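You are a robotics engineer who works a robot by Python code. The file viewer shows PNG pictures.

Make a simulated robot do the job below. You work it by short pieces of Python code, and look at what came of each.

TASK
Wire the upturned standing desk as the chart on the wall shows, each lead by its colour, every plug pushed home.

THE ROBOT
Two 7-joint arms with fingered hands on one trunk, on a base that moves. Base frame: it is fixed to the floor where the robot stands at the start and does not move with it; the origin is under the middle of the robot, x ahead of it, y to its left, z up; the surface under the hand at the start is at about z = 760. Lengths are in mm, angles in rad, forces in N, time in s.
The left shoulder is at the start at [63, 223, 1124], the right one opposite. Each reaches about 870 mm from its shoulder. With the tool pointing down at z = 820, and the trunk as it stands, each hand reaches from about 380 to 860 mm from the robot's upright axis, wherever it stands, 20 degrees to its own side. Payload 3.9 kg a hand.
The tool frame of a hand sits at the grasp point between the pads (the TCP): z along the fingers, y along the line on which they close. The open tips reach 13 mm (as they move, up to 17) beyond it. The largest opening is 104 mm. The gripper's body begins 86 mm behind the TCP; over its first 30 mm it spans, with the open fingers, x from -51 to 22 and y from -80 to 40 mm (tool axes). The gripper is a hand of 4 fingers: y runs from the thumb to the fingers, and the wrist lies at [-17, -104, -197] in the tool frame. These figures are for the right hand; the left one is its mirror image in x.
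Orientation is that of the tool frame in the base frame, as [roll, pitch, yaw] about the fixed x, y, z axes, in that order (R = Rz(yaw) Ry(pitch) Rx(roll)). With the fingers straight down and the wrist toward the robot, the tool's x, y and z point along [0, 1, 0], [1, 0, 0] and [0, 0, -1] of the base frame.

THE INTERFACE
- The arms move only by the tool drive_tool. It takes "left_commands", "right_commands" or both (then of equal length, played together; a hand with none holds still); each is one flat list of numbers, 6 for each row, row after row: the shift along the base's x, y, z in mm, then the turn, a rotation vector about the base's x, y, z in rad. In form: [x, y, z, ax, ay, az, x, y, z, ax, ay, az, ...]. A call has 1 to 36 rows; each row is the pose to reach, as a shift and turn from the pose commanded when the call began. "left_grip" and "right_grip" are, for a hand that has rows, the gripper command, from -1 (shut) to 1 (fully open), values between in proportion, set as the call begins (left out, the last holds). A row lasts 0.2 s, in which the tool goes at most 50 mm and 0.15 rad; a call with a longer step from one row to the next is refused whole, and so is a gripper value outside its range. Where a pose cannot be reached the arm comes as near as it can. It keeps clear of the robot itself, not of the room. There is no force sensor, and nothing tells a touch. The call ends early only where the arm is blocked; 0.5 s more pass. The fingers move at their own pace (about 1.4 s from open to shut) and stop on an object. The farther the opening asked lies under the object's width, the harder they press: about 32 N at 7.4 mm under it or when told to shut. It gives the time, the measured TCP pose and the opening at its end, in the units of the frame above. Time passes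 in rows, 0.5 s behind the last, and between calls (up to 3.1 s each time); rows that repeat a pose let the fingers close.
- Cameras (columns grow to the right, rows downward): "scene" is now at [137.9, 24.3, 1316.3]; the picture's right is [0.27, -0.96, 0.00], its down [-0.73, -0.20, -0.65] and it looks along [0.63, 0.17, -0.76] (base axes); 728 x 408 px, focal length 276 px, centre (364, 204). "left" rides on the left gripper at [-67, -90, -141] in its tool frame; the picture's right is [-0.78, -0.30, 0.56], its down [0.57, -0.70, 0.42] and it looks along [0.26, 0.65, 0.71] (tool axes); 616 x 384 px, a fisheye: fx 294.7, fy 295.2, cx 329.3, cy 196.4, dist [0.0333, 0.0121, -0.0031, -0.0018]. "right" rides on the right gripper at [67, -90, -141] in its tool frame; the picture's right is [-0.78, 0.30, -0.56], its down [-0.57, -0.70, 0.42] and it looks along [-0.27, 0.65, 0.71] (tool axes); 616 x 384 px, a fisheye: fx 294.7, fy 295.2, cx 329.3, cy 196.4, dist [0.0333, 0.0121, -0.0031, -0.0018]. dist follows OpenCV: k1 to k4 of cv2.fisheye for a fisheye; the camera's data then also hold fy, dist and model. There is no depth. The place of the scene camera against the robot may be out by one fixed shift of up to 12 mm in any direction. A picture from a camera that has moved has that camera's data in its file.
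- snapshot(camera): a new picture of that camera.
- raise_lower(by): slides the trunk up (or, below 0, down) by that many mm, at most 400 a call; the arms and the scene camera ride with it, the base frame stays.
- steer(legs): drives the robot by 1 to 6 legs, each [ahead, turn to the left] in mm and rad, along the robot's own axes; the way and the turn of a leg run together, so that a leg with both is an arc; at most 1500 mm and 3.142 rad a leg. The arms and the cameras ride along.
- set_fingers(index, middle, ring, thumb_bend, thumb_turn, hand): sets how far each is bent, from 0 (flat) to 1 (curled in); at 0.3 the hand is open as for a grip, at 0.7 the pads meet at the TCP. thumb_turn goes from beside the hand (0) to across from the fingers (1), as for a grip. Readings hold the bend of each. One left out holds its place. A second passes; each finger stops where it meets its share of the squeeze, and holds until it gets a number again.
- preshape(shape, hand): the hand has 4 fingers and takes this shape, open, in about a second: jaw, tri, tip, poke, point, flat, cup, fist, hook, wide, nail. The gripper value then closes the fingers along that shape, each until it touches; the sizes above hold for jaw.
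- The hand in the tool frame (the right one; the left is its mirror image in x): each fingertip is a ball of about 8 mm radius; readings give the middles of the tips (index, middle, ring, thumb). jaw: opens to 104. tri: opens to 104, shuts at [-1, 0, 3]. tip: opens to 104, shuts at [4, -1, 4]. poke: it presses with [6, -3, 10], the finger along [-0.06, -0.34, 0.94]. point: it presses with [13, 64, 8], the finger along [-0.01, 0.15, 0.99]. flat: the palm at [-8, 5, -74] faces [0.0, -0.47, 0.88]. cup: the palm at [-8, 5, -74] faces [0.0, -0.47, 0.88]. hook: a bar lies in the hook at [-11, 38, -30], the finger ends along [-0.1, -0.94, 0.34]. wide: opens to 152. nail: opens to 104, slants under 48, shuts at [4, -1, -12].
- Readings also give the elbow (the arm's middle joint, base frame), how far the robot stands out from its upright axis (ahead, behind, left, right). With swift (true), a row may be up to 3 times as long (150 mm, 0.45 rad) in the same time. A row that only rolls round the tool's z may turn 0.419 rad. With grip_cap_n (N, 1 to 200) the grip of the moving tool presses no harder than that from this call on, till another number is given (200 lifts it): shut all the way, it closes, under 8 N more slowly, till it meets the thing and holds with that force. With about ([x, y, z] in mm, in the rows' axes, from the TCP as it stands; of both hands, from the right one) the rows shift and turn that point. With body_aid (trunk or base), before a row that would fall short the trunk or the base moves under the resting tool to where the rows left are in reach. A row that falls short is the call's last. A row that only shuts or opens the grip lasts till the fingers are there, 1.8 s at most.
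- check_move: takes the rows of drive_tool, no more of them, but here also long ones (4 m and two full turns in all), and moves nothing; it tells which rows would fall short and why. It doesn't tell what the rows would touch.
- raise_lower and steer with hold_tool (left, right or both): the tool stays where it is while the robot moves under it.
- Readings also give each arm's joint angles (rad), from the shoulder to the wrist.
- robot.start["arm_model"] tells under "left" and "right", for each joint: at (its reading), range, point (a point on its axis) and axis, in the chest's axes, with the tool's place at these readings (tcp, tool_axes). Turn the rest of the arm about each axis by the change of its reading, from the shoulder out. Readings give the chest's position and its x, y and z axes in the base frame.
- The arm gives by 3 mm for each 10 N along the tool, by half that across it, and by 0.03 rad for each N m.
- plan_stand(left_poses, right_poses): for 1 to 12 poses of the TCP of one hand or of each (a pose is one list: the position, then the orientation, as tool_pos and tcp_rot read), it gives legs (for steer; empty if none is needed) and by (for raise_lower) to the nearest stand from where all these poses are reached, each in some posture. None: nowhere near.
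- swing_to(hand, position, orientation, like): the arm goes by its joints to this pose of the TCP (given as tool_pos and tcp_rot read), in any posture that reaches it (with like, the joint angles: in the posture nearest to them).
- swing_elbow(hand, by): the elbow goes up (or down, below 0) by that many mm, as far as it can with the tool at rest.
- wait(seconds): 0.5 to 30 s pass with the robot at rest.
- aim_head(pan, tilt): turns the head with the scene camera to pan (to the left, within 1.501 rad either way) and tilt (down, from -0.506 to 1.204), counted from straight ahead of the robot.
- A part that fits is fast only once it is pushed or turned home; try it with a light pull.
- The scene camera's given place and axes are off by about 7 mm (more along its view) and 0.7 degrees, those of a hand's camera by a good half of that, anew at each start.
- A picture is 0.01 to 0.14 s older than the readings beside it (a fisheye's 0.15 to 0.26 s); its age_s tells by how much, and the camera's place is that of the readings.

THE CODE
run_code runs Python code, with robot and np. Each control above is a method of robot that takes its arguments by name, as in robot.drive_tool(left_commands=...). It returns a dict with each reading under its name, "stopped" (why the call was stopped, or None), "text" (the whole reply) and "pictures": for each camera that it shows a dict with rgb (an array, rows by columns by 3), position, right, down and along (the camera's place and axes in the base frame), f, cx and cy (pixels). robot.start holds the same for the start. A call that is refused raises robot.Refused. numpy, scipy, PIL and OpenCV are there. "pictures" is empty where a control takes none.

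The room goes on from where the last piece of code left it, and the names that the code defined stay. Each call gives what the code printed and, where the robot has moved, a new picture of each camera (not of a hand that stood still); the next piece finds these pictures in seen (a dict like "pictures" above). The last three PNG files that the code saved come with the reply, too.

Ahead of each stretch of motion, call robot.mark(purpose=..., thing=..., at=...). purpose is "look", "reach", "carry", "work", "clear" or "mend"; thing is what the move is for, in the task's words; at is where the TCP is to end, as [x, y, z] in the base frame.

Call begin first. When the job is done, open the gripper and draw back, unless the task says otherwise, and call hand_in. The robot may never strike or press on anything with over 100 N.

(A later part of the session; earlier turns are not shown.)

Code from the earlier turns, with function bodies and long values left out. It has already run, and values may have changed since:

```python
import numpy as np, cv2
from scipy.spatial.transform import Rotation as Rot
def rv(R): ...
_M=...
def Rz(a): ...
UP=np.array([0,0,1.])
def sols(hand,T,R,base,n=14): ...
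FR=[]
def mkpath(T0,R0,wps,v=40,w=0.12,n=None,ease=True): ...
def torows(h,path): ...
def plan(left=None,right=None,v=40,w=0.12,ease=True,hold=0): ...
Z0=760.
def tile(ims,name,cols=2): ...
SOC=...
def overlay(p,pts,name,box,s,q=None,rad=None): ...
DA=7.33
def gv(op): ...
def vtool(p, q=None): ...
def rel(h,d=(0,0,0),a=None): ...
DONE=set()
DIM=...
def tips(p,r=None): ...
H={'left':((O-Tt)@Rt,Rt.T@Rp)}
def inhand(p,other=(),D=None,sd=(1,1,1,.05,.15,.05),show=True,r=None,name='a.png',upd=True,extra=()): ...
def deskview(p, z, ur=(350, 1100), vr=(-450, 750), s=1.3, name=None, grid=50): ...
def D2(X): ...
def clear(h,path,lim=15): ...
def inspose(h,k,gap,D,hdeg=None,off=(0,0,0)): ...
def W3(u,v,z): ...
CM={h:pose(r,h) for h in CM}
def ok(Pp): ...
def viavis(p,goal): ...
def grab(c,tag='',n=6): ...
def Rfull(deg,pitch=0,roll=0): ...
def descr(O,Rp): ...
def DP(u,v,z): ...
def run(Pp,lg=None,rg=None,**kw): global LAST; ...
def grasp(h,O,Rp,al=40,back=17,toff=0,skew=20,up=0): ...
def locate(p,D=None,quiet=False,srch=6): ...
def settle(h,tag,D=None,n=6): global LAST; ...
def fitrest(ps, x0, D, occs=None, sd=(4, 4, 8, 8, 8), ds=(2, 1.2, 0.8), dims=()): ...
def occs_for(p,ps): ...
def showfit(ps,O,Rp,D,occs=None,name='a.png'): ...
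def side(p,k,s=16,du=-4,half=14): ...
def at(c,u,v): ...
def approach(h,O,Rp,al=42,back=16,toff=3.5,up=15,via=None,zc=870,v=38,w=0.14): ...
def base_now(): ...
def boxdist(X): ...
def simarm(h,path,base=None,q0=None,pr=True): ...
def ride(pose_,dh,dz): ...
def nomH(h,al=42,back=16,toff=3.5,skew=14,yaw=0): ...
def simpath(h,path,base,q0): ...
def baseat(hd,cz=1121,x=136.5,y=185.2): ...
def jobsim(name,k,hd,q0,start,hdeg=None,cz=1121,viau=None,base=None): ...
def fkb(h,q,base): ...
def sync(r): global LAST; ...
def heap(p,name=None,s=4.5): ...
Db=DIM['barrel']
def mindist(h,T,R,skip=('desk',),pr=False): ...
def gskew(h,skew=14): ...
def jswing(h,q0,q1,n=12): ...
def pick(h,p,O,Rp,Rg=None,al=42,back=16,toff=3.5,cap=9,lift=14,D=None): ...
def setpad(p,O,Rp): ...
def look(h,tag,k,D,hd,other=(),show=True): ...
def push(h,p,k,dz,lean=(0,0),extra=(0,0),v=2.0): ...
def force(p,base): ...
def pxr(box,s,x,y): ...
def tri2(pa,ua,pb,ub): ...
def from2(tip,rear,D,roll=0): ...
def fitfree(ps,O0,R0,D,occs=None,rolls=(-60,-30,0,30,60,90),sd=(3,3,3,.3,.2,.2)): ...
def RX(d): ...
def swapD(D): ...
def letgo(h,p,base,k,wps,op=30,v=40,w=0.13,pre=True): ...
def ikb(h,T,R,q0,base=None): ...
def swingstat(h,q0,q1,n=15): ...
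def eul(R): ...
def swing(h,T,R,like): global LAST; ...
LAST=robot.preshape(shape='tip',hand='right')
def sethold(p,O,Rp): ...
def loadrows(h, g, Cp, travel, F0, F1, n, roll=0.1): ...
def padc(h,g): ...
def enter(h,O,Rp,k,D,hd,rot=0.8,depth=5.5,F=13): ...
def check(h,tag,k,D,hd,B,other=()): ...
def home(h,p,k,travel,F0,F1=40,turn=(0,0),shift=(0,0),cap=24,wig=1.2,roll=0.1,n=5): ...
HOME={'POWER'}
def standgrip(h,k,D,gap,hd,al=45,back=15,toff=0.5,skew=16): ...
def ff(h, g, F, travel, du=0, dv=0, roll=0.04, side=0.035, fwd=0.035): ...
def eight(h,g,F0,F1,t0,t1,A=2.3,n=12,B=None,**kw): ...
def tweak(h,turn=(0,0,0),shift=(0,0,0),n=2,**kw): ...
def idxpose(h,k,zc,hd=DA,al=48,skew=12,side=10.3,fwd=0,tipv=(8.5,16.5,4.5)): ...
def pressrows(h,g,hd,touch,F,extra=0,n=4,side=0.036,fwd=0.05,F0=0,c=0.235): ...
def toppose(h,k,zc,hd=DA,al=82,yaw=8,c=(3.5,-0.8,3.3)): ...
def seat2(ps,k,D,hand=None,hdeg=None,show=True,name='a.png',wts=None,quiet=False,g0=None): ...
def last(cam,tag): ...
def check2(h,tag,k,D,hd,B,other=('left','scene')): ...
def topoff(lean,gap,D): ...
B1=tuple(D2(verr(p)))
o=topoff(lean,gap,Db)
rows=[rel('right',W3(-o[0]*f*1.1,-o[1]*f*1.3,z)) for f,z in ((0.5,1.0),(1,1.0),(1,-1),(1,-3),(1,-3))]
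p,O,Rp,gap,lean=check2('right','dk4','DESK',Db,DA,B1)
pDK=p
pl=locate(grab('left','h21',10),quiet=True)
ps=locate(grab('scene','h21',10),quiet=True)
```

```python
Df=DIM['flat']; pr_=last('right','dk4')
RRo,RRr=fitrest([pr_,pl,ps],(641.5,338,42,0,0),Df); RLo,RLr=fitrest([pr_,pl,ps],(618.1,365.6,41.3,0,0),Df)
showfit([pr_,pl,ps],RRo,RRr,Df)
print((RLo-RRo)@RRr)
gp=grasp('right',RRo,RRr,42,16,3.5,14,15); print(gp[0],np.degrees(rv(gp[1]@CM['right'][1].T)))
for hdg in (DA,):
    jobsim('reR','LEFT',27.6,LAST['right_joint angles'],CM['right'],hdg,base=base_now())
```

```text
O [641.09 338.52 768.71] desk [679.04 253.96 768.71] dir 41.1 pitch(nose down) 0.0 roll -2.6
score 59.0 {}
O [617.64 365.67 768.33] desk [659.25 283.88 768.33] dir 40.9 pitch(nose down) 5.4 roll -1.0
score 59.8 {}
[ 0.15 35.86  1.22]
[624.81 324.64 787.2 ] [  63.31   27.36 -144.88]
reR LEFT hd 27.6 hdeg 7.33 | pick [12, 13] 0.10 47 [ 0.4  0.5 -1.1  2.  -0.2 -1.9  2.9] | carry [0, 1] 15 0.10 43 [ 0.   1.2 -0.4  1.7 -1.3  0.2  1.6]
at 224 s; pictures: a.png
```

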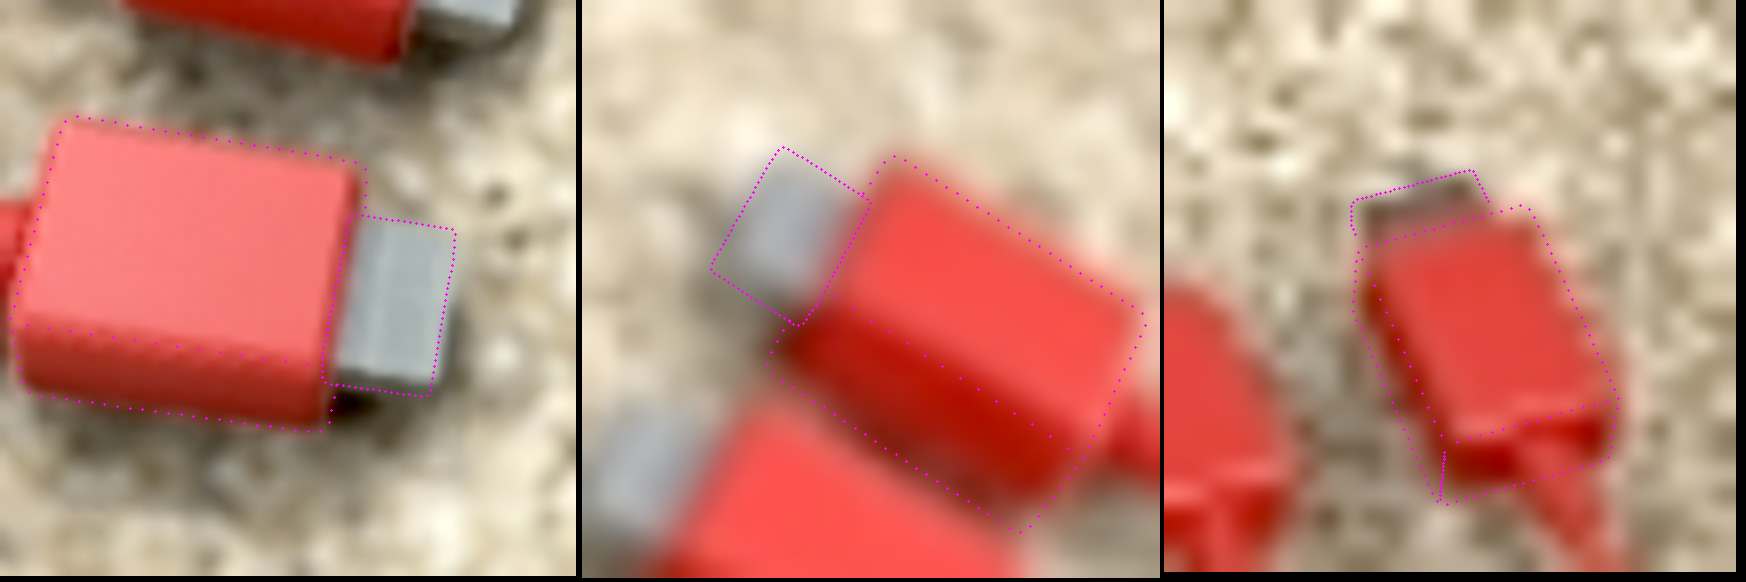

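```python
print(_M['right'][5])
def rollpath(A,B,sign,fs=(0.33,0.67),zc=None,Ts=None):
    # turn from A to B: swing the tool's z the short way and roll about it in the given sense
    za,zb=A[1][:,2],B[1][:,2]; ax=np.cross(za,zb); an=np.arctan2(np.linalg.norm(ax),za@zb); ax=ax/(np.linalg.norm(ax)+1e-12)
    M=(Rot.from_rotvec(ax*an).as_matrix()@A[1]).T@B[1]; ro=np.arctan2(M[1,0],M[0,0])
    if sign and ro*sign<0: ro+=sign*2*np.pi
    out=[]
    for i,f in enumerate(fs):
        T=A[0]+f*(B[0]-A[0]) if Ts is None else np.array(Ts[i],float)
        if zc is not None: T=np.r_[T[:2],zc]
        out.append((T,Rot.from_rotvec(ax*an*f).as_matrix()@A[1]@Rz(ro*f)))
    return out,np.degrees(ro)
A=(CM['right'][0]+W3(-60,0,35),CM['right'][1]); pre=(gp[0]+UP*30,gp[1])
for sg in (1,-1):
    via,ro=rollpath(A,pre,sg,zc=880); path=mkpath(*CM['right'],[A]+via+[pre,gp],40,0.14); print(sg,ro,len(path)); q=simarm('right',path)
for s in sols('right',*gp,base_now(),30): print(s[0].round(2),s[1].round(0),round(s[2],2))
```

```text
[[-1.15  2.97]
 [-0.4   2.57]
 [-2.57  2.57]
 [ 0.03  2.51]
 [-2.86  2.86]
 [-2.01  2.01]
 [-3.    3.  ]]
1 159.46807815877943 25
right fail [5, 19, 20, 21, 22] margin 0.10 worst (8, 'fore', 'desk', 23) end q [ 0.15  0.24 -0.88  1.9  -0.62 -1.85  2.57] elbow [374.  11. 838.]
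-1 -200.53192184122057 30
right fail [] margin 0.50 worst (105, 'fore', 'desk', 29) end q [ 1.76  0.53 -2.05  1.86 -2.1   1.5   0.51] elbow [ 577.  144. 1191.]
[ 1.86  0.46 -2.15  1.85 -2.01  1.4   0.56] [ 561.  168. 1213.] 0.42
[-0.31 -0.35 -0.45  2.15  2.06  1.36 -1.31] [202. 100. 854.] 0.05
[ 0.28  0.39 -1.    1.94 -0.43 -1.94  2.73] [424.  -3. 857.] 0.07
[-0.31 -0.35 -0.45  2.15  2.06  1.36 -1.31] [202. 100. 854.] 0.05
[ 0.1   0.22 -0.58  2.13  2.51  1.84 -0.94] [367.   7. 836.] 0.17
[ 0.96  0.73 -1.26  1.98 -2.78  1.96 -0.04] [ 577.   19. 1011.] 0.05
[ 1.44  0.69 -1.73  1.9  -2.37  1.74  0.32] [ 599.   83. 1119.] 0.27
[-0.31 -0.35 -0.45  2.15  2.06  1.36 -1.31] [202. 100. 854.] 0.05
[-0.26 -0.35 -0.57  1.81 -1.2  -1.36  2.19] [210. 106. 854.] 0.05
[ 1.76  0.57 -2.23  2.18  0.92 -1.53 -2.3 ] [ 582.  131. 1191.] 0.33
[-0.26 -0.35 -0.57  1.81 -1.2  -1.36  2.19] [210. 106. 854.] 0.05
[-0.26 -0.35 -0.57  1.81 -1.2  -1.36  2.19] [210. 106. 854.] 0.05
[-0.26 -0.35 -0.57  1.81 -1.2  -1.36  2.19] [210. 106. 854.] 0.05
[-0.26 -0.35 -0.57  1.81 -1.2  -1.36  2.19] [210. 106. 854.] 0.05
[-0.26 -0.35 -0.57  1.81 -1.2  -1.36  2.19] [210. 106. 854.] 0.05
[ 0.06  0.13 -0.81  1.88 -0.75 -1.77  2.48] [339.  25. 830.] 0.24
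[-0.26 -0.35 -0.57  1.81 -1.2  -1.36  2.19] [210. 106. 854.] 0.05
[-0.08 -0.02 -0.5   2.15  2.29  1.65 -1.13] [289.  41. 828.] 0.36
[-0.26 -0.35 -0.57  1.81 -1.2  -1.36  2.19] [210. 106. 854.] 0.05
at 224 s; pictures: none, as the robot has not moved
```

```python
h='right'; p=pDK
T,R_=vtool(p); d=T-p['cm'][0]-W3(*B1); g=rel(h,d*1.1+UP*2)
gp=grasp(h,RRo,RRr,42,16,3.5,14,15); gp=(gp[0]-W3(-3.8,-1.4,1.8),gp[1]); pre=(gp[0]+UP*30,gp[1])
A=(g[0]+W3(-62,4,26),g[1])
via,ro=rollpath(A,pre,-1,Ts=[DP(725,272,885),DP(685,258,870)])
cm0=CM[h]; CM[h]=g
P1=[g,(g[0]+UP*2,g[1])]+mkpath(g[0]+UP*2,g[1],[(g[0]+W3(-14,1,8),g[1]),A],28,0.13,ease=False)
CM[h]=A; P2=plan(right=via+[pre,gp],v=38,w=0.142,hold=1)['right']; CM[h]=cm0
print(len(P1),len(P2)); clear(h,P1+P2,12); simarm(h,P1+P2); print(ok({h:(P1+P2)[:36]}))
DONE.add('DESK')
```

```text
5 29
clear right []
right fail [] margin 0.51 worst (103, 'fore', 'desk', 33) end q [ 1.76  0.53 -2.06  1.85 -2.1   1.48  0.51] elbow [ 576.  146. 1191.]
right hand would fall short: row 29, 30, 31 (row 29: joint 6, 7 at its end (1 is at the shoulder); short by 1.0 mm and 0.384 rad; another posture of the arm reaches the last pose; with body_aid the robot looks for a place from which the rows are in reach)
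right fingertips at the last pose, as now bent (base frame): [[633.0, 331.0, 789.0], [589.0, 303.0, 821.0], [571.0, 297.0, 813.0], [625.0, 329.0, 782.0]]
False
at 224 s; pictures: scene
```

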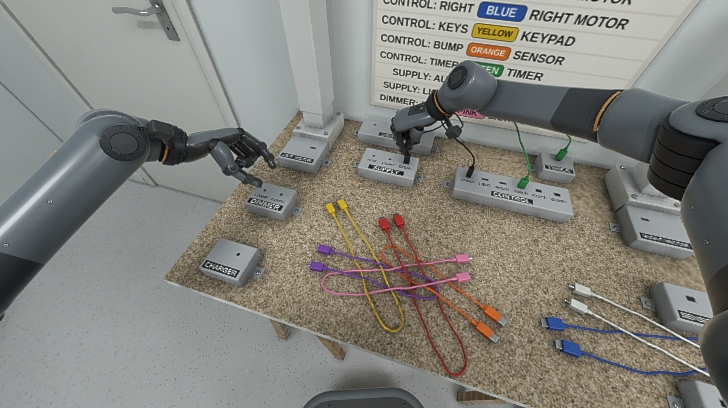

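```python
def jvia(h,A,B,qA,qB,Ts=None,n=5,base=None):
    # orientations along a straight line in joint space, places along a polyline
    base=base or base_now(); out=[]; P_=np.array([A[0]]+list(Ts or [])+[B[0]]); S=np.r_[0,np.cumsum(np.linalg.norm(np.diff(P_,axis=0),axis=1))]
    for f in np.arange(1,n+1)/(n+1):
        T,R=fkb(h,np.array(qA)+f*(np.array(qB)-qA),base); out.append((np.array([np.interp(f*S[-1],S,P_[:,i]) for i in range(3)]),R))
    return out
qA=simarm(h,P1,pr=False); qB=simarm(h,P1+P2[:-4],pr=False); print(qA,qB)
for qb in (qB,np.array([1.44,0.69,-1.73,1.9,-2.37,1.7,0.32])):
    via=jvia(h,A,pre,qA,qb,[DP(715,268,885),DP(680,255,865)])
    print([np.round(D2(v[1][:,2]),2) for v in via])
    CM[h]=A; P2b=plan(right=via+[pre,gp],v=38,w=0.142,hold=1)['right']; CM[h]=cm0
    print(len(P2b)); simarm(h,P1+P2b); print(ok({h:(P1+P2b)[:36]}))
```

```text
[ 1.44  1.07 -1.69  1.4  -0.9   0.62  2.17] [ 1.8   0.63 -1.98  1.86 -1.95  1.49  0.48]
[array([ 0.34, -0.11, -0.93]), array([ 0.53, -0.07, -0.85]), array([ 0.64,  0.05, -0.77]), array([ 0.66,  0.19, -0.73]), array([ 0.63,  0.28, -0.73])]
29
right fail [] margin 0.43 worst (103, 'fore', 'desk', 33) end q [ 1.84  0.47 -2.14  1.84 -2.02  1.4   0.55] elbow [ 563.  165. 1209.]
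True
[array([ 0.35, -0.13, -0.93]), array([ 0.54, -0.08, -0.83]), array([ 0.65,  0.06, -0.76]), array([ 0.66,  0.22, -0.72]), array([ 0.61,  0.32, -0.72])]
29
right fail [] margin 0.43 worst (103, 'fore', 'desk', 33) end q [ 1.84  0.47 -2.14  1.84 -2.02  1.4   0.55] elbow [ 563.  165. 1209.]
True
at 224 s; pictures: scene
```

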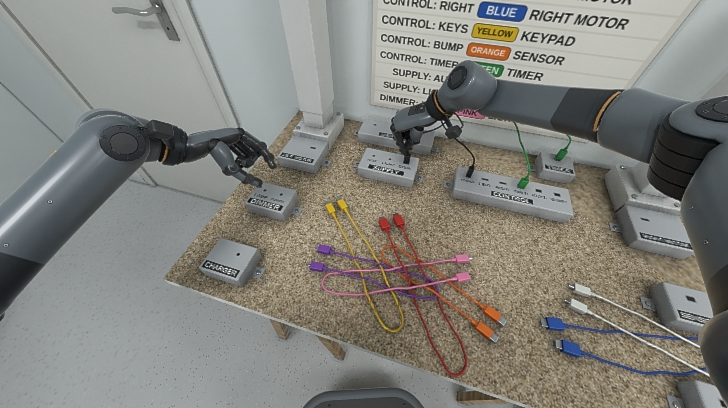

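```python
clear(h,P1+P2b,12)
robot.mark(purpose='clear',thing='let go of the black plug in SUPPLY DESK',at=[float(x) for x in A[0]])
run(plan(right=[g],v=6,ease=False))
run({h:P1},rg=gv(24))
robot.mark(purpose='reach',thing='first plug of the red lead',at=[float(x) for x in gp[0]-UP*15])
assert ok({h:P2b}); run({h:P2b},rg=gv(28))
p=settle(h,'rr0'); pl=locate(grab('left','rr0',6),quiet=True); ps=locate(grab('scene','rr0',6),quiet=True)
oc=occs_for(p,[p,pl,ps]); O,Rp=fitrest([p,pl,ps],(641.1,338.5,41.1,0,0),Df,oc); showfit([p,pl,ps],O,Rp,Df,oc)
print([(t-O)@Rp for t in tips(p,p['r'])[::3]])
```

```text
clear right [(5.0, ('thIP', 'plug DESK'), 0)]
right pos [802.3 384.5 834.2] err [-0.4   0.72 -0.71] rot err mrad [-2.  6.  6.] open 0.0 idx [ 6.1 -1.6  2.3] thumb [-3.6 -2.4  2.6] elbow [602.2, 13.2, 1120.4] q [1.346, 0.913, -1.625, 1.065, -0.784, 0.728, 1.943] chest z 1118.3
right pos [740.9 380.2 860.6] err [ 0.2   0.37 -0.31] rot err mrad [-0. -2.  3.] open 26.5 idx [ 7.7 18.3  4. ] thumb [  0.  -21.    3.1] elbow [597.5, -20.1, 1156.1] q [1.44, 1.072, -1.686, 1.403, -0.908, 0.621, 2.169] chest z 1118.5
right pos [628.6 325.9 784.9] err [ 0.2  -0.61 -0.5 ] rot err mrad [3. 2. 2.] open 28.8 idx [ 9.5 21.5  4.6] thumb [  0.1 -23.1   4. ] elbow [564.2, 167.2, 1208.6] q [1.843, 0.463, -2.143, 1.836, -2.019, 1.398, 0.555] chest z 1118.6
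locate right 398 med px 0.08 6 dev [ 0.6  0.6  1.1  1.7 -0.6 -0.5] sd [0.05 0.05 0.06]
vis-cmd (u,v,z) [-1.19  2.47  2.04] rot mrad [4.2 1.1 0.6]
O [640.63 338.6  770.06] desk [678.6  254.09 770.06] dir 43.9 pitch(nose down) -2.5 roll 4.1
score 50.1 {}
[array([-11.44, -19.65,  20.1 ]), array([-7.52, 25.51, 15.36])]
at 233 s; pictures: scene, right, a.png
```

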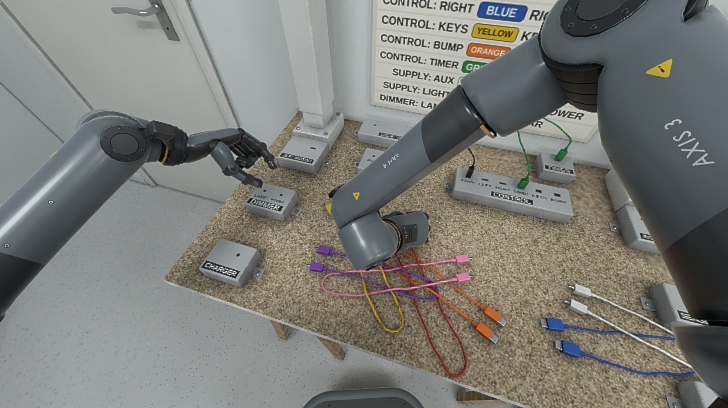

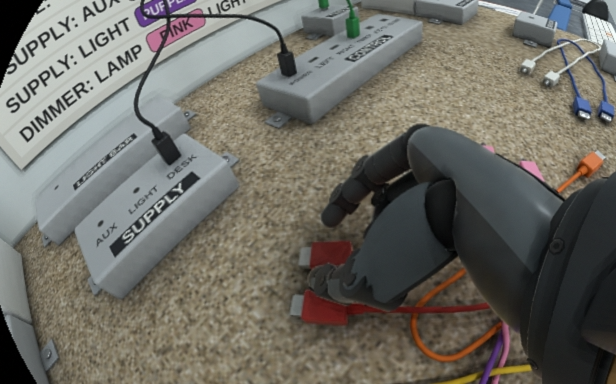

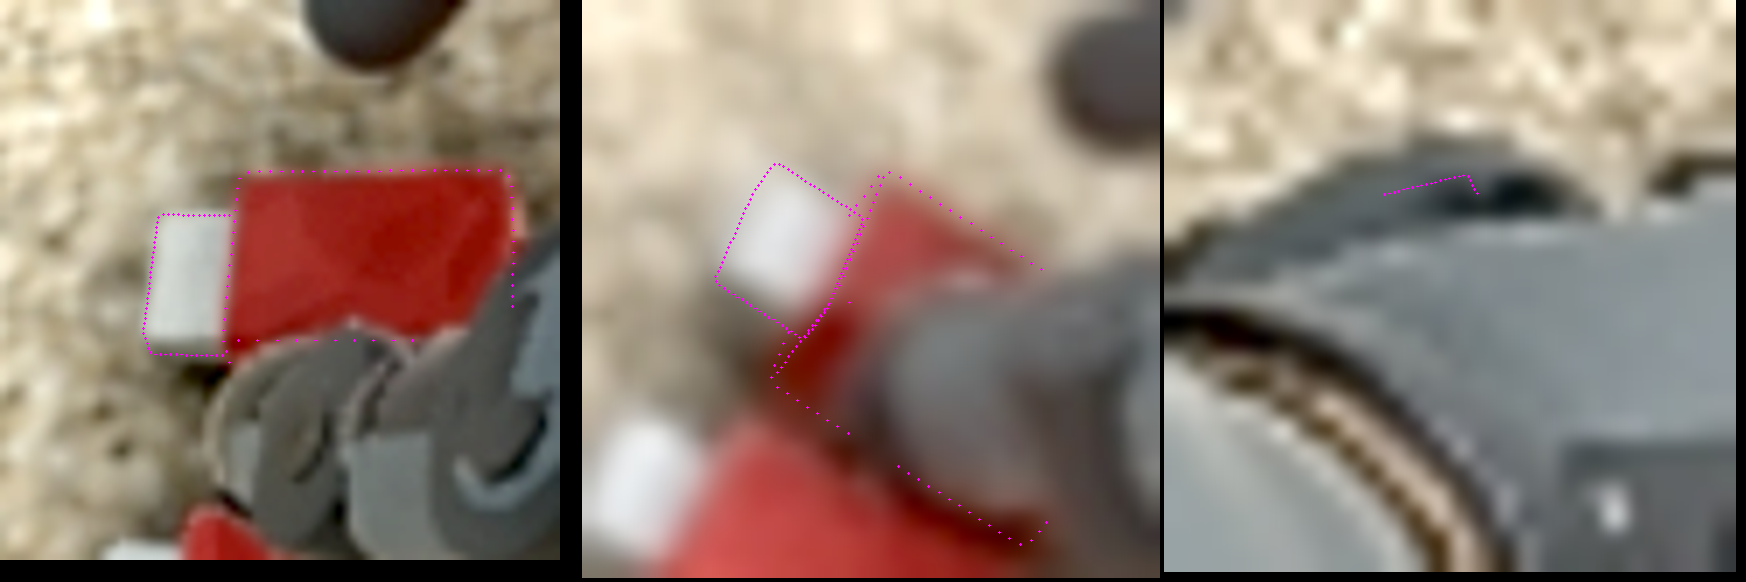

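```python
O=np.array([640.9,338.55,Z0+6.15]); Rp=Rfull(41.3)
print([(t-O)@Rp for t in tips(p,p['r'])[::3]])
goal=grasp(h,O,Rp,42,16,3.5,14); g=viavis(p,goal); print(D2(g[0]-CM[h][0]),np.degrees(rv(g[1]@CM[h][1].T)))
ft=np.array(p['r']['right_fingertips']); print([(goal[0]+goal[1]@f-O)@Rp for f in ft[::3]])
im=overlay(p,tips(p,p['r'])[::3],None,(270,170,390,340),5,rad=8); im2=overlay(pl,tips(p,p['r'])[::3],None,(450,190,530,270),10,rad=8); tile([im,im2],'a.png')
```

```text
[array([-11.43, -21.38,  19.85]), array([-9.52, 24.15, 18.55])]
[ -2.66  -4.01 -15.62] [1.71 1.58 0.2 ]
[array([-15.79, -23.21,   3.28]), array([-14.04,  22.34,   3.82])]
at 233 s; pictures: a.png
```

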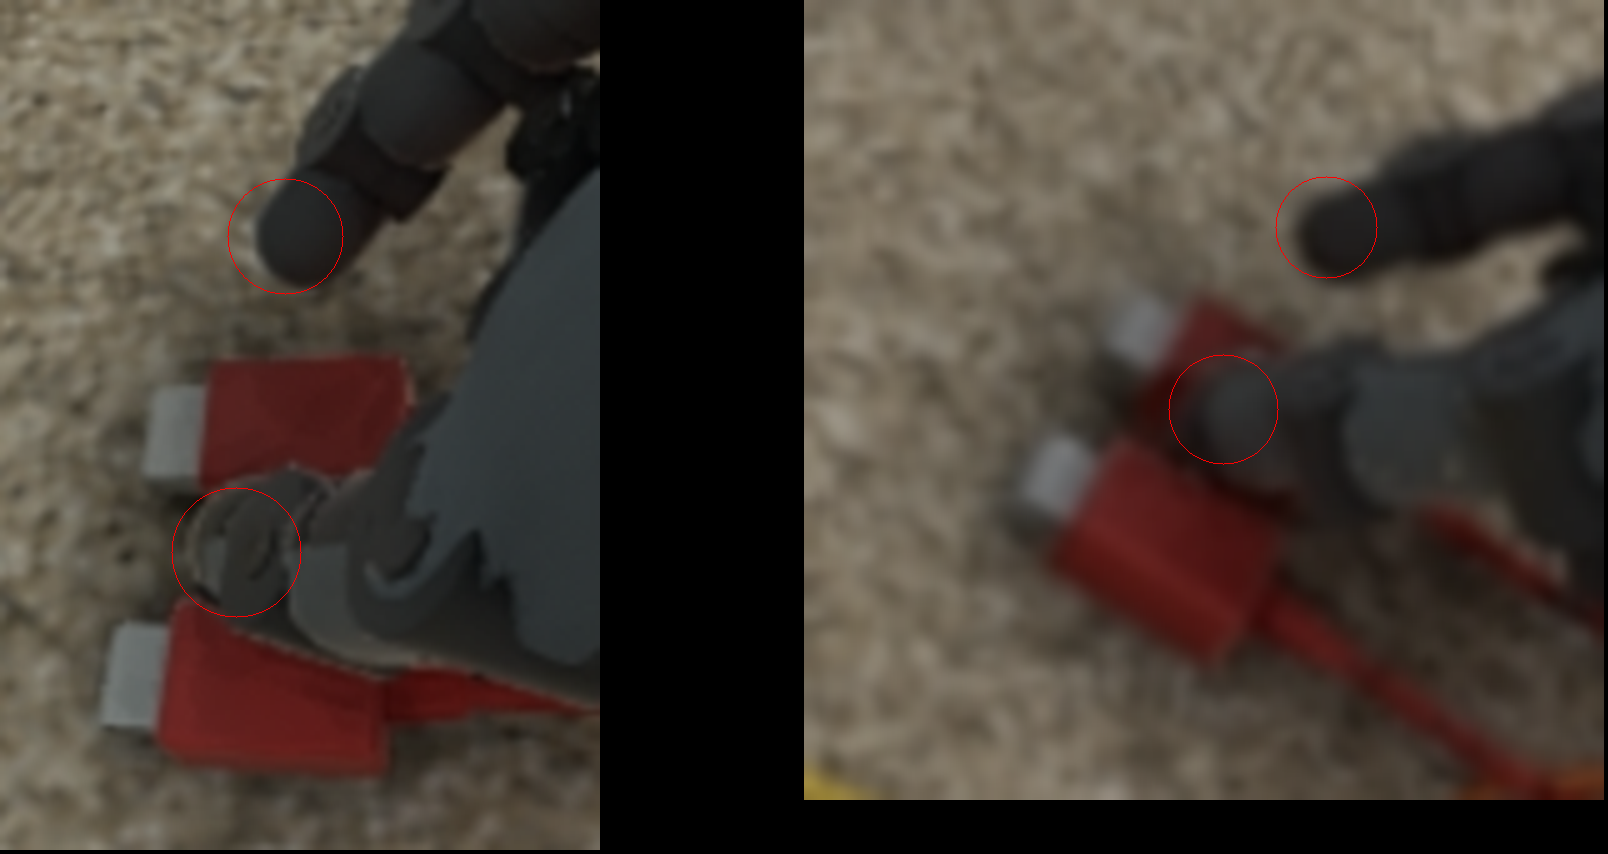

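```python
lat=Rp[:,1]
g0=(g[0]-lat*1.6,g[1])
run(plan(right=[(g0[0]+UP*10,g0[1]),g0],v=4,w=0.03),rg=gv(24))
run({h:[g]},rg=-1,grip_cap_n=9)
H[h]=((O-goal[0])@goal[1],goal[1].T@Rp)
robot.mark(purpose='carry',thing='red plug to CONTROL LEFT',at=[float(x) for x in SOC['LEFT']+UP*30])
run(plan(right=[rel(h,[0,0,16])],v=6,hold=1),rg=-1,grip_cap_n=16)
p=settle(h,'rr1',Df); pl=locate(grab('left','rr1',6),quiet=True)
O,Rp=inhand(p,[pl],Df,sd=(2,2,2,.1,.15,.15)); setpad(p,O,Rp); descr(O,Rp)
```

```text
right pos [628.2 320.8 770.3] err [ 0.87 -0.2   0.52] rot err mrad [-2. -0. -4.] open 23.8 idx [ 8.3 19.   5.3] thumb [ -0.1 -21.7   2.6] elbow [568.3, 161.6, 1202.4] q [1.813, 0.471, -2.155, 1.838, -2.049, 1.363, 0.579] chest z 1118.6
right pos [625.9 321.8 770.8] err [-0.38 -0.4   1.02] rot err mrad [-3.  1. -4.] open 12.5 idx [ 8.  13.7  5.1] thumb [  0.6 -17.6   2.8] elbow [567.3, 162.9, 1202.9] q [1.813, 0.469, -2.152, 1.836, -2.046, 1.365, 0.579] chest z 1118.7
right pos [625.2 322.9 786.7] err [-1.08  0.7   0.92] rot err mrad [-5.  3. -5.] open 11.3 idx [ 8.3 11.4  3.9] thumb [ -3.3 -17.7   3.5] elbow [569.3, 157.7, 1213.7] q [1.847, 0.497, -2.14, 1.869, -2.025, 1.374, 0.564] chest z 1118.6
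locate right 412 med px 0.08 {'AUX': [0.2, -0.1], 'LIGHT': [0.0, -0.0], 'LEFT': [0.2, -0.0], 'RIGHT': [0.1, -0.0], 'BUMP': [0.1, -0.1], 'LBAR': [0.1, 0.1]} dev [ 2.9 -1.2 -0.3  1.2  1.4 -2.4] sd [0.05 0.05 0.06]
vis-cmd (u,v,z) [-0.94  1.23  1.71] rot mrad [-2.3  2.1 -4.6]
score 52.9 moved in hand [-1.78  1.57 -1.74] [-4.35 -1.15  4.34] pads [array([-14.31, -14.07,   5.35]), array([-14.76,  17.25,   4.54])]
PAD [[-14.31 -14.07   5.35]
 [-14.76  17.25   4.54]]
O [639.   337.26 782.16] desk [676.81 252.98 782.16] dir 45.4 pitch(nose down) -0.7 roll -4.6
at 237 s; pictures: scene, right, a.png
```

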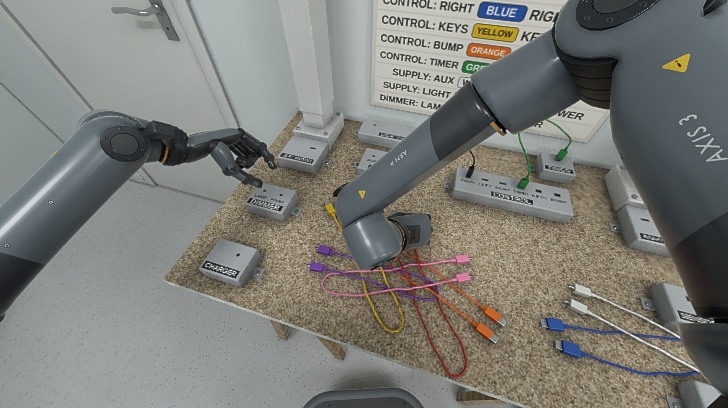

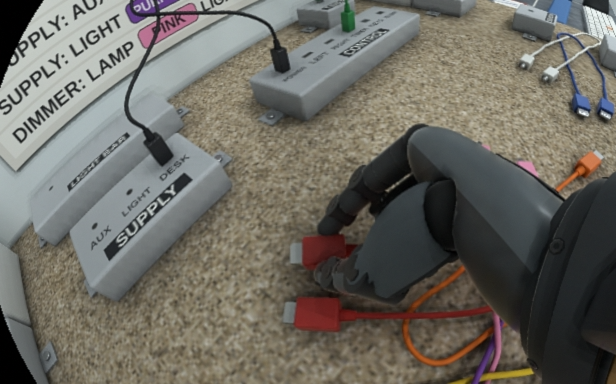

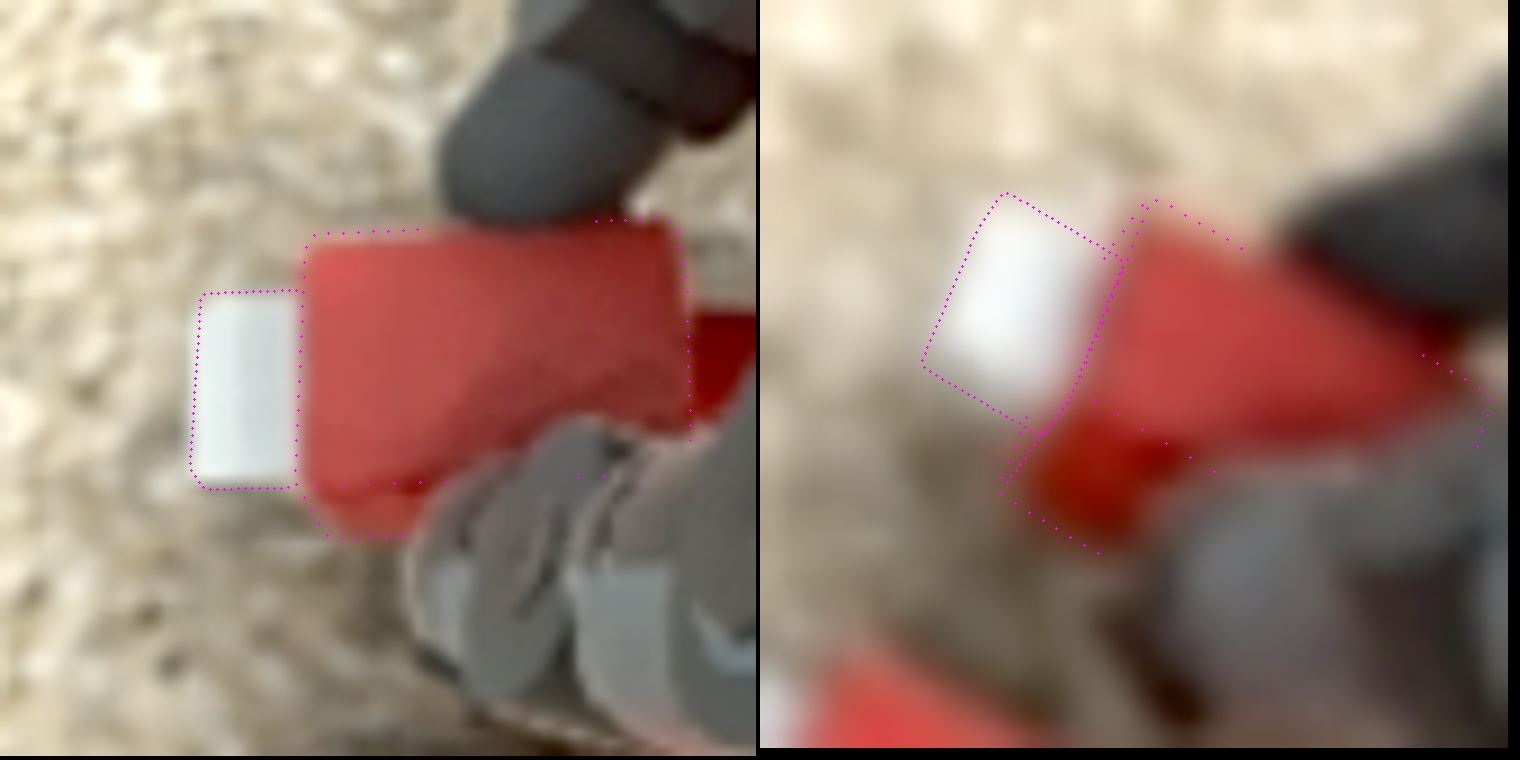

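```python
def jcarry(h,k,D,seed,Ts,gap=9,hdeg=None,off=None,lift=20,v=30,w=0.142,n=5,above=14):
    tg=inspose(h,k,gap,D,hdeg); tg=(tg[0]-(np.zeros(3) if off is None else W3(*off)),tg[1]); pre=(tg[0]+UP*above,tg[1])
    A=rel(h,[0,0,lift]); qA=np.array(LAST[h+'_joint angles']); qB,o=ikb(h,*pre,np.array(seed,float)); print('qB',qB.round(2),o)
    via=jvia(h,A,pre,qA,qB,Ts,n); Pp=plan(**{h:[A]+via+[pre,tg]},v=v,w=w,hold=1); print('rows',len(Pp[h]))
    hm=inspose(h,k,-D['l'],D,hdeg); clear(h,Pp[h][1:]+[hm],12); simarm(h,Pp[h]+[hm]); return Pp
Pp=jcarry(h,'LEFT',Df,[0.9,1.2,-1.3,1.4,-0.4,0.5,1.3],[DP(690,215,850),DP(770,100,870)],off=(-2.3,-1.1,0.5)); print(ok({h:Pp[h][:36]}))
```

```text
qB [ 0.05  1.36 -0.53  1.84 -0.65 -0.09  1.04] True
rows 32
clear right [(-3.9, ('idxDIP', 'plug POWER'), 29), (8.6, ('thIP', 'CONTROL'), 31), (11.5, ('midPIP', 'plug POWER'), 31)]
right fail [] margin 0.15 worst (102, 'fore', 'desk', 32) end q [ 0.99  1.62 -1.48  2.05  2.59  0.37 -1.83] elbow [ 516. -173. 1157.]
right hand would fall short: row 25, 26, 27, 28, 29, 30, 31, 32 (row 25: joint 3, 5 at its end (1 is at the shoulder); short by 5.0 mm and 2.217 rad; another posture of the arm reaches the last pose; with body_aid the robot looks for a place from which the rows are in reach)
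right fingertips at the last pose, as now bent (base frame): [[818.0, 186.0, 830.0], [783.0, 161.0, 879.0], [790.0, 152.0, 897.0], [822.0, 155.0, 830.0]]
False
at 237 s; pictures: scene
```

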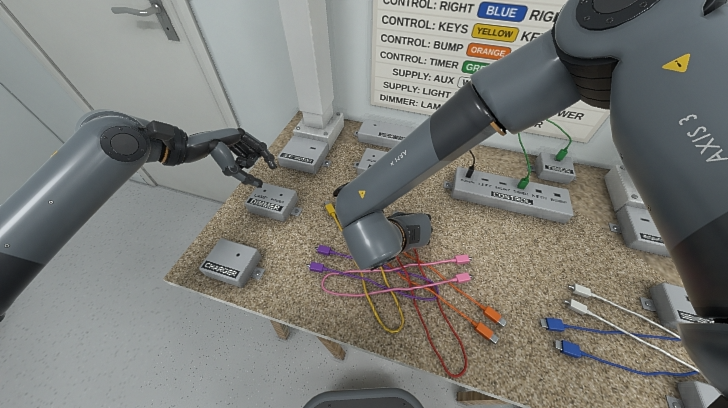

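```python
tg=inspose(h,'LEFT',9,Df); print(D2(tg[1][:,2]),D2(tg[1][:,1]))
S=sols(h,*tg,base_now(),80); S.sort(key=lambda s:s[1][2])
for s in S: 
    if s[2]>0.1: print(s[0].round(2),s[1].round(0),round(s[2],2))
print([(f['tag'],f['r']['right_joint angles']) for f in FR if f['cam']=='right' and f['tag'].startswith('gr') and 'r' in f][:12])
```

```text
[ 0.76  0.02 -0.65] [0.21 0.94 0.28]
[ 0.06 -0.01  0.32  2.06  0.65 -1.09 -1.48] [340.  37. 831.] 0.39
[ 0.06 -0.02  0.33  2.06  0.65 -1.1  -1.48] [340.  40. 831.] 0.38
[ 0.    0.11  0.24  2.06  0.69 -1.01 -1.38] [342.  -0. 832.] 0.45
[-0.    0.13  0.23  2.06  0.69 -0.99 -1.36] [343.  -5. 833.] 0.45
[ 0.12 -0.07  0.63  1.8  -2.27  1.13  1.24] [347.  53. 834.] 0.33
[ 0.02  0.13  0.46  1.78 -2.15  0.98  1.37] [351.  -9. 834.] 0.54
[-0.03  0.22  0.18  2.06  0.71 -0.93 -1.29] [346. -30. 837.] 0.45
[-0.03  0.22  0.18  2.06  0.71 -0.93 -1.29] [346. -31. 837.] 0.45
[ 0.18 -0.17  0.73  1.81 -2.34  1.19  1.16] [348.  84. 839.] 0.23
[ 0.21 -0.22  0.78  1.82 -2.37  1.23  1.13] [349.  99. 842.] 0.18
[-0.06  0.3   0.14  2.06  0.72 -0.87 -1.23] [350. -52. 842.] 0.45
[ 0.26 -0.3   0.58  2.05  0.53 -1.29 -1.73] [346. 130. 852.] 0.1
[-0.06  0.47  0.24  1.75 -1.98  0.74  1.56] [369. -96. 863.] 0.76
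[-0.12  0.67 -0.05  2.06  0.71 -0.61 -0.89] [ 376. -139.  889.] 0.46
[-0.09  0.78  0.05  1.74 -1.83  0.51  1.71] [ 396. -158.  912.] 0.77
[-0.12  0.85 -0.15  2.04  0.62 -0.47 -0.66] [ 394. -170.  923.] 0.47
[-0.12  0.87 -0.17  2.04  0.6  -0.45 -0.62] [ 396. -174.  927.] 0.47
[-0.11  0.98 -0.23  2.03  0.5  -0.37 -0.44] [ 408. -188.  949.] 0.49
[-0.11  0.98 -0.24  2.03  0.5  -0.37 -0.43] [ 408. -188.  950.] 0.49
[-0.11  1.01 -0.26  2.02  0.45 -0.34 -0.36] [ 412. -192.  958.] 0.5
[-0.07  1.04 -0.13  1.74 -1.7   0.3   1.83] [ 424. -193.  968.] 0.77
[-0.09  1.1  -0.33  1.99  0.28 -0.27 -0.13] [ 423. -200.  978.] 0.52
[-0.08  1.12 -0.35  1.98  0.25 -0.26 -0.08] [ 424. -201.  982.] 0.53
[-0.07  1.16 -0.38  1.97  0.15 -0.23  0.05] [ 429. -204.  991.] 0.55
[-0.05  1.2  -0.42  1.94 -0.   -0.19  0.24] [ 435. -206. 1001.] 0.58
[-0.01  1.27 -0.49  1.87 -0.36 -0.13  0.66] [ 446. -209. 1020.] 0.64
[ 0.03  1.31 -0.39  1.75 -1.54  0.07  1.91] [ 455. -208. 1034.] 0.77
[ 0.03  1.32 -0.52  1.81 -0.76 -0.07  1.12] [ 454. -209. 1034.] 0.71
[ 0.03  1.32 -0.52  1.81 -0.77 -0.07  1.13] [ 454. -209. 1034.] 0.71
[ 0.05  1.33 -0.43  1.75 -1.49  0.05  1.88] [ 458. -208. 1040.] 0.77
[ 0.06  1.35 -0.52  1.78 -1.03 -0.04  1.42] [ 458. -209. 1041.] 0.74
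[ 0.06  1.35 -0.51  1.77 -1.07 -0.03  1.46] [ 459. -208. 1042.] 0.74
[ 0.25  1.49 -0.69  1.76 -1.6  -0.07  2.15] [ 480. -204. 1087.] 0.75
[ 0.31  1.52 -0.78  1.76 -1.56 -0.11  2.15] [ 485. -201. 1097.] 0.75
[ 0.6   1.6  -1.15  1.78 -1.5  -0.22  2.18] [ 499. -191. 1128.] 0.74
[ 1.75 -0.22  2.32  1.91 -0.25 -1.56 -2.83] [ 485.  271. 1130.] 0.17
[ 0.71  1.61 -1.27  1.78 -1.48 -0.24  2.19] [ 503. -187. 1136.] 0.73
[ 0.88  1.63 -1.47  1.78 -1.46 -0.29  2.2 ] [ 509. -181. 1148.] 0.73
[ 0.88  1.65 -1.3   2.05  2.75  0.31 -1.98] [ 506. -182. 1158.] 0.11
[ 0.91  1.65 -1.33  2.06  2.73  0.31 -1.96] [ 507. -181. 1159.] 0.13
[ 0.94  1.65 -1.37  2.06  2.72  0.32 -1.94] [ 508. -180. 1162.] 0.14
[ 1.05  1.65 -1.51  2.07  2.66  0.34 -1.87] [ 511. -176. 1169.] 0.2
[ 1.33  1.6  -2.01  1.78 -1.42 -0.4   2.26] [ 524. -161. 1179.] 0.56
[ 1.42  1.59 -2.12  1.78 -1.41 -0.43  2.27] [ 527. -155. 1186.] 0.45
[ 1.59  1.58 -2.14  2.08  2.45  0.48 -1.57] [ 528. -148. 1205.] 0.41
[('gr1', [-0.056, 1.524, -0.511, 1.847, 0.347, 0.073, 0.161]), ('gr2', [-0.061, 1.499, -0.504, 1.829, 0.347, 0.093, 0.155]), ('gr3', [-0.12, 1.429, -0.443, 1.778, 0.38, 0.218, 0.141]), ('gr3', [-0.12, 1.428, -0.442, 1.777, 0.38, 0.218, 0.141]), ('gr4', [-0.12, 1.428, -0.443, 1.773, 0.38, 0.225, 0.14]), ('gr5', [-0.117, 1.424, -0.443, 1.778, 0.379, 0.211, 0.14]), ('gr6', [-0.119, 1.463, -0.445, 1.81, 0.37, 0.162, 0.154]), ('gr6', [-0.117, 1.463, -0.447, 1.81, 0.37, 0.162, 0.154]), ('gr7', [-0.117, 1.466, -0.447, 1.808, 0.372, 0.168, 0.155]), ('gr8', [-0.14, 1.408, -0.421, 1.772, 0.389, 0.237, 0.143]), ('gr9', [-0.229, 1.257, -0.271, 1.831, 0.367, 0.08, 0.099]), ('gr9', [-0.227, 1.255, -0.271, 1.831, 0.367, 0.08, 0.098])]
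at 237 s; pictures: none, as the robot has not moved
```

```python
for gp_ in (9,4,0,-4,-8.5):
    T,R=inspose(h,'LEFT',gp_,Df); print(gp_,[ (nm,(D2(T+R@np.array(c))-D2(SOC['POWER'])).round(1)) for nm,c in (('tip',[8.3,11.4,3.9]),('DIP',[10,27,-9]),('PIP',[11,36,-35]))])
ims=[overlay(x,[vtool(p)[0]+vtool(p)[1]@np.array(c) for c in ([8.3,11.4,3.9],[10,27,-9],[11,36,-35],[10,24,-10],[12,32,-78])],None,bx,s_,rad=8) for x,bx,s_ in ((p,(290,110,450,300),5),(pl,(450,160,580,270),8))]; tile(ims,'a.png')
for seed in ([1.33,1.6,-2.01,1.78,-1.42,-0.4,2.26],[0.6,1.6,-1.15,1.78,-1.5,-0.22,2.18]):
    Pp=jcarry(h,'LEFT',Df,seed,[DP(690,215,850),DP(770,100,870)],off=(-2.3,-1.1,0.5)); print(ok({h:Pp[h][:36]}))
```

```text
9 [('tip', array([ -5.3, -27.9,  31.8])), ('DIP', array([-12.9, -13. ,  43.3])), ('PIP', array([-31.3,  -4.8,  62. ]))]
4 [('tip', array([ -5.3, -27.9,  26.8])), ('DIP', array([-12.9, -13. ,  38.3])), ('PIP', array([-31.3,  -4.8,  57. ]))]
0 [('tip', array([ -5.3, -27.9,  22.8])), ('DIP', array([-12.9, -13. ,  34.3])), ('PIP', array([-31.3,  -4.8,  53. ]))]
-4 [('tip', array([ -5.3, -27.9,  18.8])), ('DIP', array([-12.9, -13. ,  30.3])), ('PIP', array([-31.3,  -4.8,  49. ]))]
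-8.5 [('tip', array([ -5.3, -27.9,  14.3])), ('DIP', array([-12.9, -13. ,  25.8])), ('PIP', array([-31.3,  -4.8,  44.5]))]
qB [ 1.36  1.63 -2.    1.79 -1.42 -0.37  2.27] True
rows 30
clear right [(-3.9, ('idxDIP', 'plug POWER'), 27), (8.6, ('thIP', 'CONTROL'), 29), (11.5, ('midPIP', 'plug POWER'), 29)]
right fail [] margin 0.44 worst (102, 'fore', 'desk', 30) end q [-0.02  1.21 -0.48  1.84 -0.37 -0.11  0.61] elbow [ 440. -204. 1002.]
right hand would fall short: row 24, 25, 26, 27, 28, 29, 30 (row 24: joint 3, 5 at its end (1 is at the shoulder); short by 5.0 mm and 2.007 rad; another posture of the arm reaches the last pose; with body_aid the robot looks for a place from which the rows are in reach)
right fingertips at the last pose, as now bent (base frame): [[818.0, 186.0, 830.0], [783.0, 161.0, 879.0], [790.0, 152.0, 897.0], [822.0, 155.0, 830.0]]
False
qB [ 0.62  1.62 -1.14  1.79 -1.49 -0.19  2.18] True
rows 30
clear right [(-3.9, ('idxDIP', 'plug POWER'), 27), (8.6, ('thIP', 'CONTROL'), 29), (11.5, ('midPIP', 'plug POWER'), 29)]
right fail [] margin 0.44 worst (102, 'fore', 'desk', 30) end q [-0.05  1.15 -0.43  1.9  -0.04 -0.17  0.23] elbow [ 431. -201.  988.]
right hand would fall short: row 24, 25, 26, 27, 28, 29, 30 (row 24: joint 3, 5 at its end (1 is at the shoulder); short by 5.0 mm and 2.059 rad; another posture of the arm reaches the last pose; with body_aid the robot looks for a place from which the rows are in reach)
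right fingertips at the last pose, as now bent (base frame): [[818.0, 186.0, 830.0], [783.0, 161.0, 879.0], [790.0, 152.0, 897.0], [822.0, 155.0, 830.0]]
False
at 237 s; pictures: scene
```

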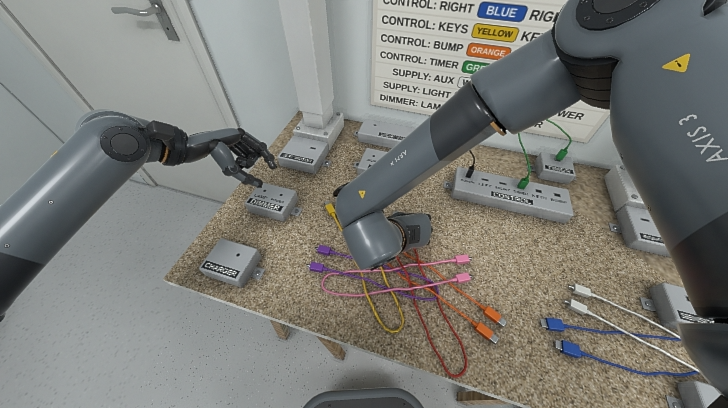

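```python
tg=inspose(h,'LEFT',9,Df); tg=(tg[0]-W3(-2.3,-1.1,0.5),tg[1]); pre=(tg[0]+UP*25+W3(-12,0,0),tg[1])
A=rel(h,W3(12,-14,45)); qA,o=ikb(h,*A,np.array(LAST['right_joint angles']))
for seed in ([1.33,1.6,-2.01,1.78,-1.42,-0.4,2.26],[0.6,1.6,-1.15,1.78,-1.5,-0.22,2.18],[-0.09,0.78,0.05,1.74,-1.83,0.51,1.71]):
    qB,o=ikb(h,*pre,np.array(seed)); print(qB.round(2),o); jswing(h,qA,qB,9)
```

```text
[ 1.37  1.68 -2.    1.86 -1.39 -0.36  2.21] True
0.0 [674. 226. 831.] cam [608. 273. 992.] (63.1, 'ringPIP', 'desk')
0.12 [670. 222. 805.] cam [638. 227. 982.] (32.2, 'ringPIP', 'desk')
0.25 [670. 221. 788.] cam [657. 177. 963.] (14.0, 'midPIP', 'desk')
0.38 [677. 218. 781.] cam [663. 129. 937.] (1.3, 'idxPIP', 'desk')
0.5 [693. 211. 782.] cam [658.  90. 911.] (0.5, 'idxPIP', 'desk')
0.62 [718. 196. 791.] cam [650.  61. 889.] (13.1, 'idxPIP', 'desk')
0.75 [750. 169. 807.] cam [644.  40. 875.] (35.5, 'thIP', 'CONTROL')
0.88 [787. 126. 829.] cam [645.  23. 872.] (25.9, 'idxDIP', 'CONTROL')
1.0 [822.  66. 860.] cam [655.   1. 880.] (23.3, 'idxDIP', 'plug POWER')
[ 0.6   1.67 -1.13  1.85 -1.4  -0.21  2.11] True
0.0 [674. 226. 831.] cam [608. 273. 992.] (63.1, 'ringPIP', 'desk')
0.12 [641. 246. 792.] cam [623. 242. 971.] (22.0, 'ringPIP', 'desk')
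0.25 [624. 266. 776.] cam [633. 204. 945.] (2.0, 'idxPIP', 'desk')
0.38 [628. 276. 774.] cam [636. 165. 916.] (-5.7, 'idxPIP', 'desk')
0.5 [653. 271. 781.] cam [634. 129. 890.] (2.3, 'idxPIP', 'desk')
0.62 [692. 246. 792.] cam [631.  96. 872.] (19.9, 'idxPIP', 'desk')
0.75 [738. 200. 807.] cam [633.  66. 863.] (43.8, 'idxPIP', 'desk')
0.88 [784. 138. 829.] cam [641.  34. 866.] (28.4, 'thIP', 'CONTROL')
1.0 [822.  66. 860.] cam [655.   1. 880.] (23.2, 'idxDIP', 'plug POWER')
[-0.11  0.81  0.09  1.82 -1.88  0.55  1.83] True
0.0 [674. 226. 831.] cam [608. 273. 992.] (63.1, 'ringPIP', 'desk')
0.12 [594. 301. 792.] cam [579. 292. 971.] (21.6, 'ringPIP', 'desk')
0.25 [540. 366. 797.] cam [565. 297. 961.] (19.7, 'idxPIP', 'desk')
0.38 [529. 411. 827.] cam [569. 289. 954.] (41.6, 'idxPIP', 'desk')
0.5 [563. 425. 862.] cam [584. 266. 944.] (77.0, 'idxPIP', 'desk')
0.62 [631. 400. 884.] cam [607. 227. 929.] (99,)
0.75 [712. 329. 886.] cam [631. 170. 910.] (99,)
0.88 [782. 214. 874.] cam [649.  94. 891.] (69.6, 'idxDIP', 'plug DESK')
1.0 [822.  66. 860.] cam [655.   1. 880.] (23.3, 'idxDIP', 'plug POWER')
at 237 s; pictures: none, as the robot has not moved
```

```python
def okq(Pp):
    c=robot.check_move(**{h+'_commands':torows(h,p) for h,p in Pp.items()}); t=c['text']
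    return True if 'every row is in reach' in t else t.split('\n')[0][27:130]
A=rel(h,[0,0,20]); pre=(tg[0]+UP*14,tg[1]); qA=np.array(LAST['right_joint angles']); qB,o=ikb(h,*pre,np.array([1.33,1.6,-2.01,1.78,-1.42,-0.4,2.26]))
via0=jvia(h,A,pre,qA,qB,[DP(690,215,850),DP(770,100,870)],5); cands={}
for a in (-0.3,0,0.3):
    for b in (-0.3,-0.15,0,0.15,0.3):
        via=[(T,Rot.from_rotvec(W3(0,a,b)*w_).as_matrix()@R) for (T,R),w_ in zip(via0,(0.2,0.5,0.9,1,0.8))]
        Pp=plan(right=[A]+via+[pre,tg],v=30,w=0.145,hold=0); cands[a,b]=Pp
        print(a,b,len(Pp[h]),okq({h:Pp[h][:36]}))
```

```text
-0.3 -0.3 29 : row 24, 25, 26, 27, 28, 29 (row 24: joint 3, 5 at its end (1 is at the shoulder); short by 4.0 mm and
-0.3 -0.15 29 : row 24, 25, 26, 27, 28, 29 (row 24: joint 3, 5 at its end (1 is at the shoulder); short by 5.0 mm and
-0.3 0 29 : row 24, 25, 26, 27, 28, 29 (row 24: joint 3, 5 at its end (1 is at the shoulder); short by 4.0 mm and
-0.3 0.15 29 : row 24, 25, 26, 27, 28, 29 (row 24: joint 3, 5 at its end (1 is at the shoulder); short by 5.0 mm and
-0.3 0.3 29 : row 24, 25, 26, 27, 28, 29 (row 24: joint 3, 5 at its end (1 is at the shoulder); short by 3.0 mm and
0 -0.3 29 : row 24, 25, 26, 27, 28, 29 (row 24: joint 3, 5 at its end (1 is at the shoulder); short by 5.0 mm and
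0 -0.15 29 : row 24, 25, 26, 27, 28, 29 (row 24: joint 3, 5 at its end (1 is at the shoulder); short by 4.0 mm and
0 0 29 : row 24, 25, 26, 27, 28, 29 (row 24: joint 3, 5 at its end (1 is at the shoulder); short by 5.0 mm and
0 0.15 29 : row 24, 25, 26, 27, 28, 29 (row 24: joint 3, 5 at its end (1 is at the shoulder); short by 4.0 mm and
0 0.3 29 : row 24, 25, 26, 27, 28, 29 (row 24: joint 3, 5 at its end (1 is at the shoulder); short by 4.0 mm and
0.3 -0.3 30 : row 24, 25, 26 (row 24: joint 3 at its end (1 is at the shoulder); short by 1.0 mm and 0.506 rad; ano
0.3 -0.15 29 : row 24, 25 (row 24: joint 3, 5 at its end (1 is at the shoulder); short by 4.0 mm and 1.937 rad; anot
0.3 0 29 : row 24, 25, 26, 27, 28, 29 (row 24: joint 3, 5 at its end (1 is at the shoulder); short by 4.0 mm and
0.3 0.15 29 : row 24, 25, 26, 27, 28, 29 (row 24: joint 3, 5 at its end (1 is at the shoulder); short by 5.0 mm and
0.3 0.3 30 : row 25, 26, 27, 28, 29, 30 (row 25: joint 3, 5 at its end (1 is at the shoulder); short by 3.0 mm and
at 237 s; pictures: scene
```

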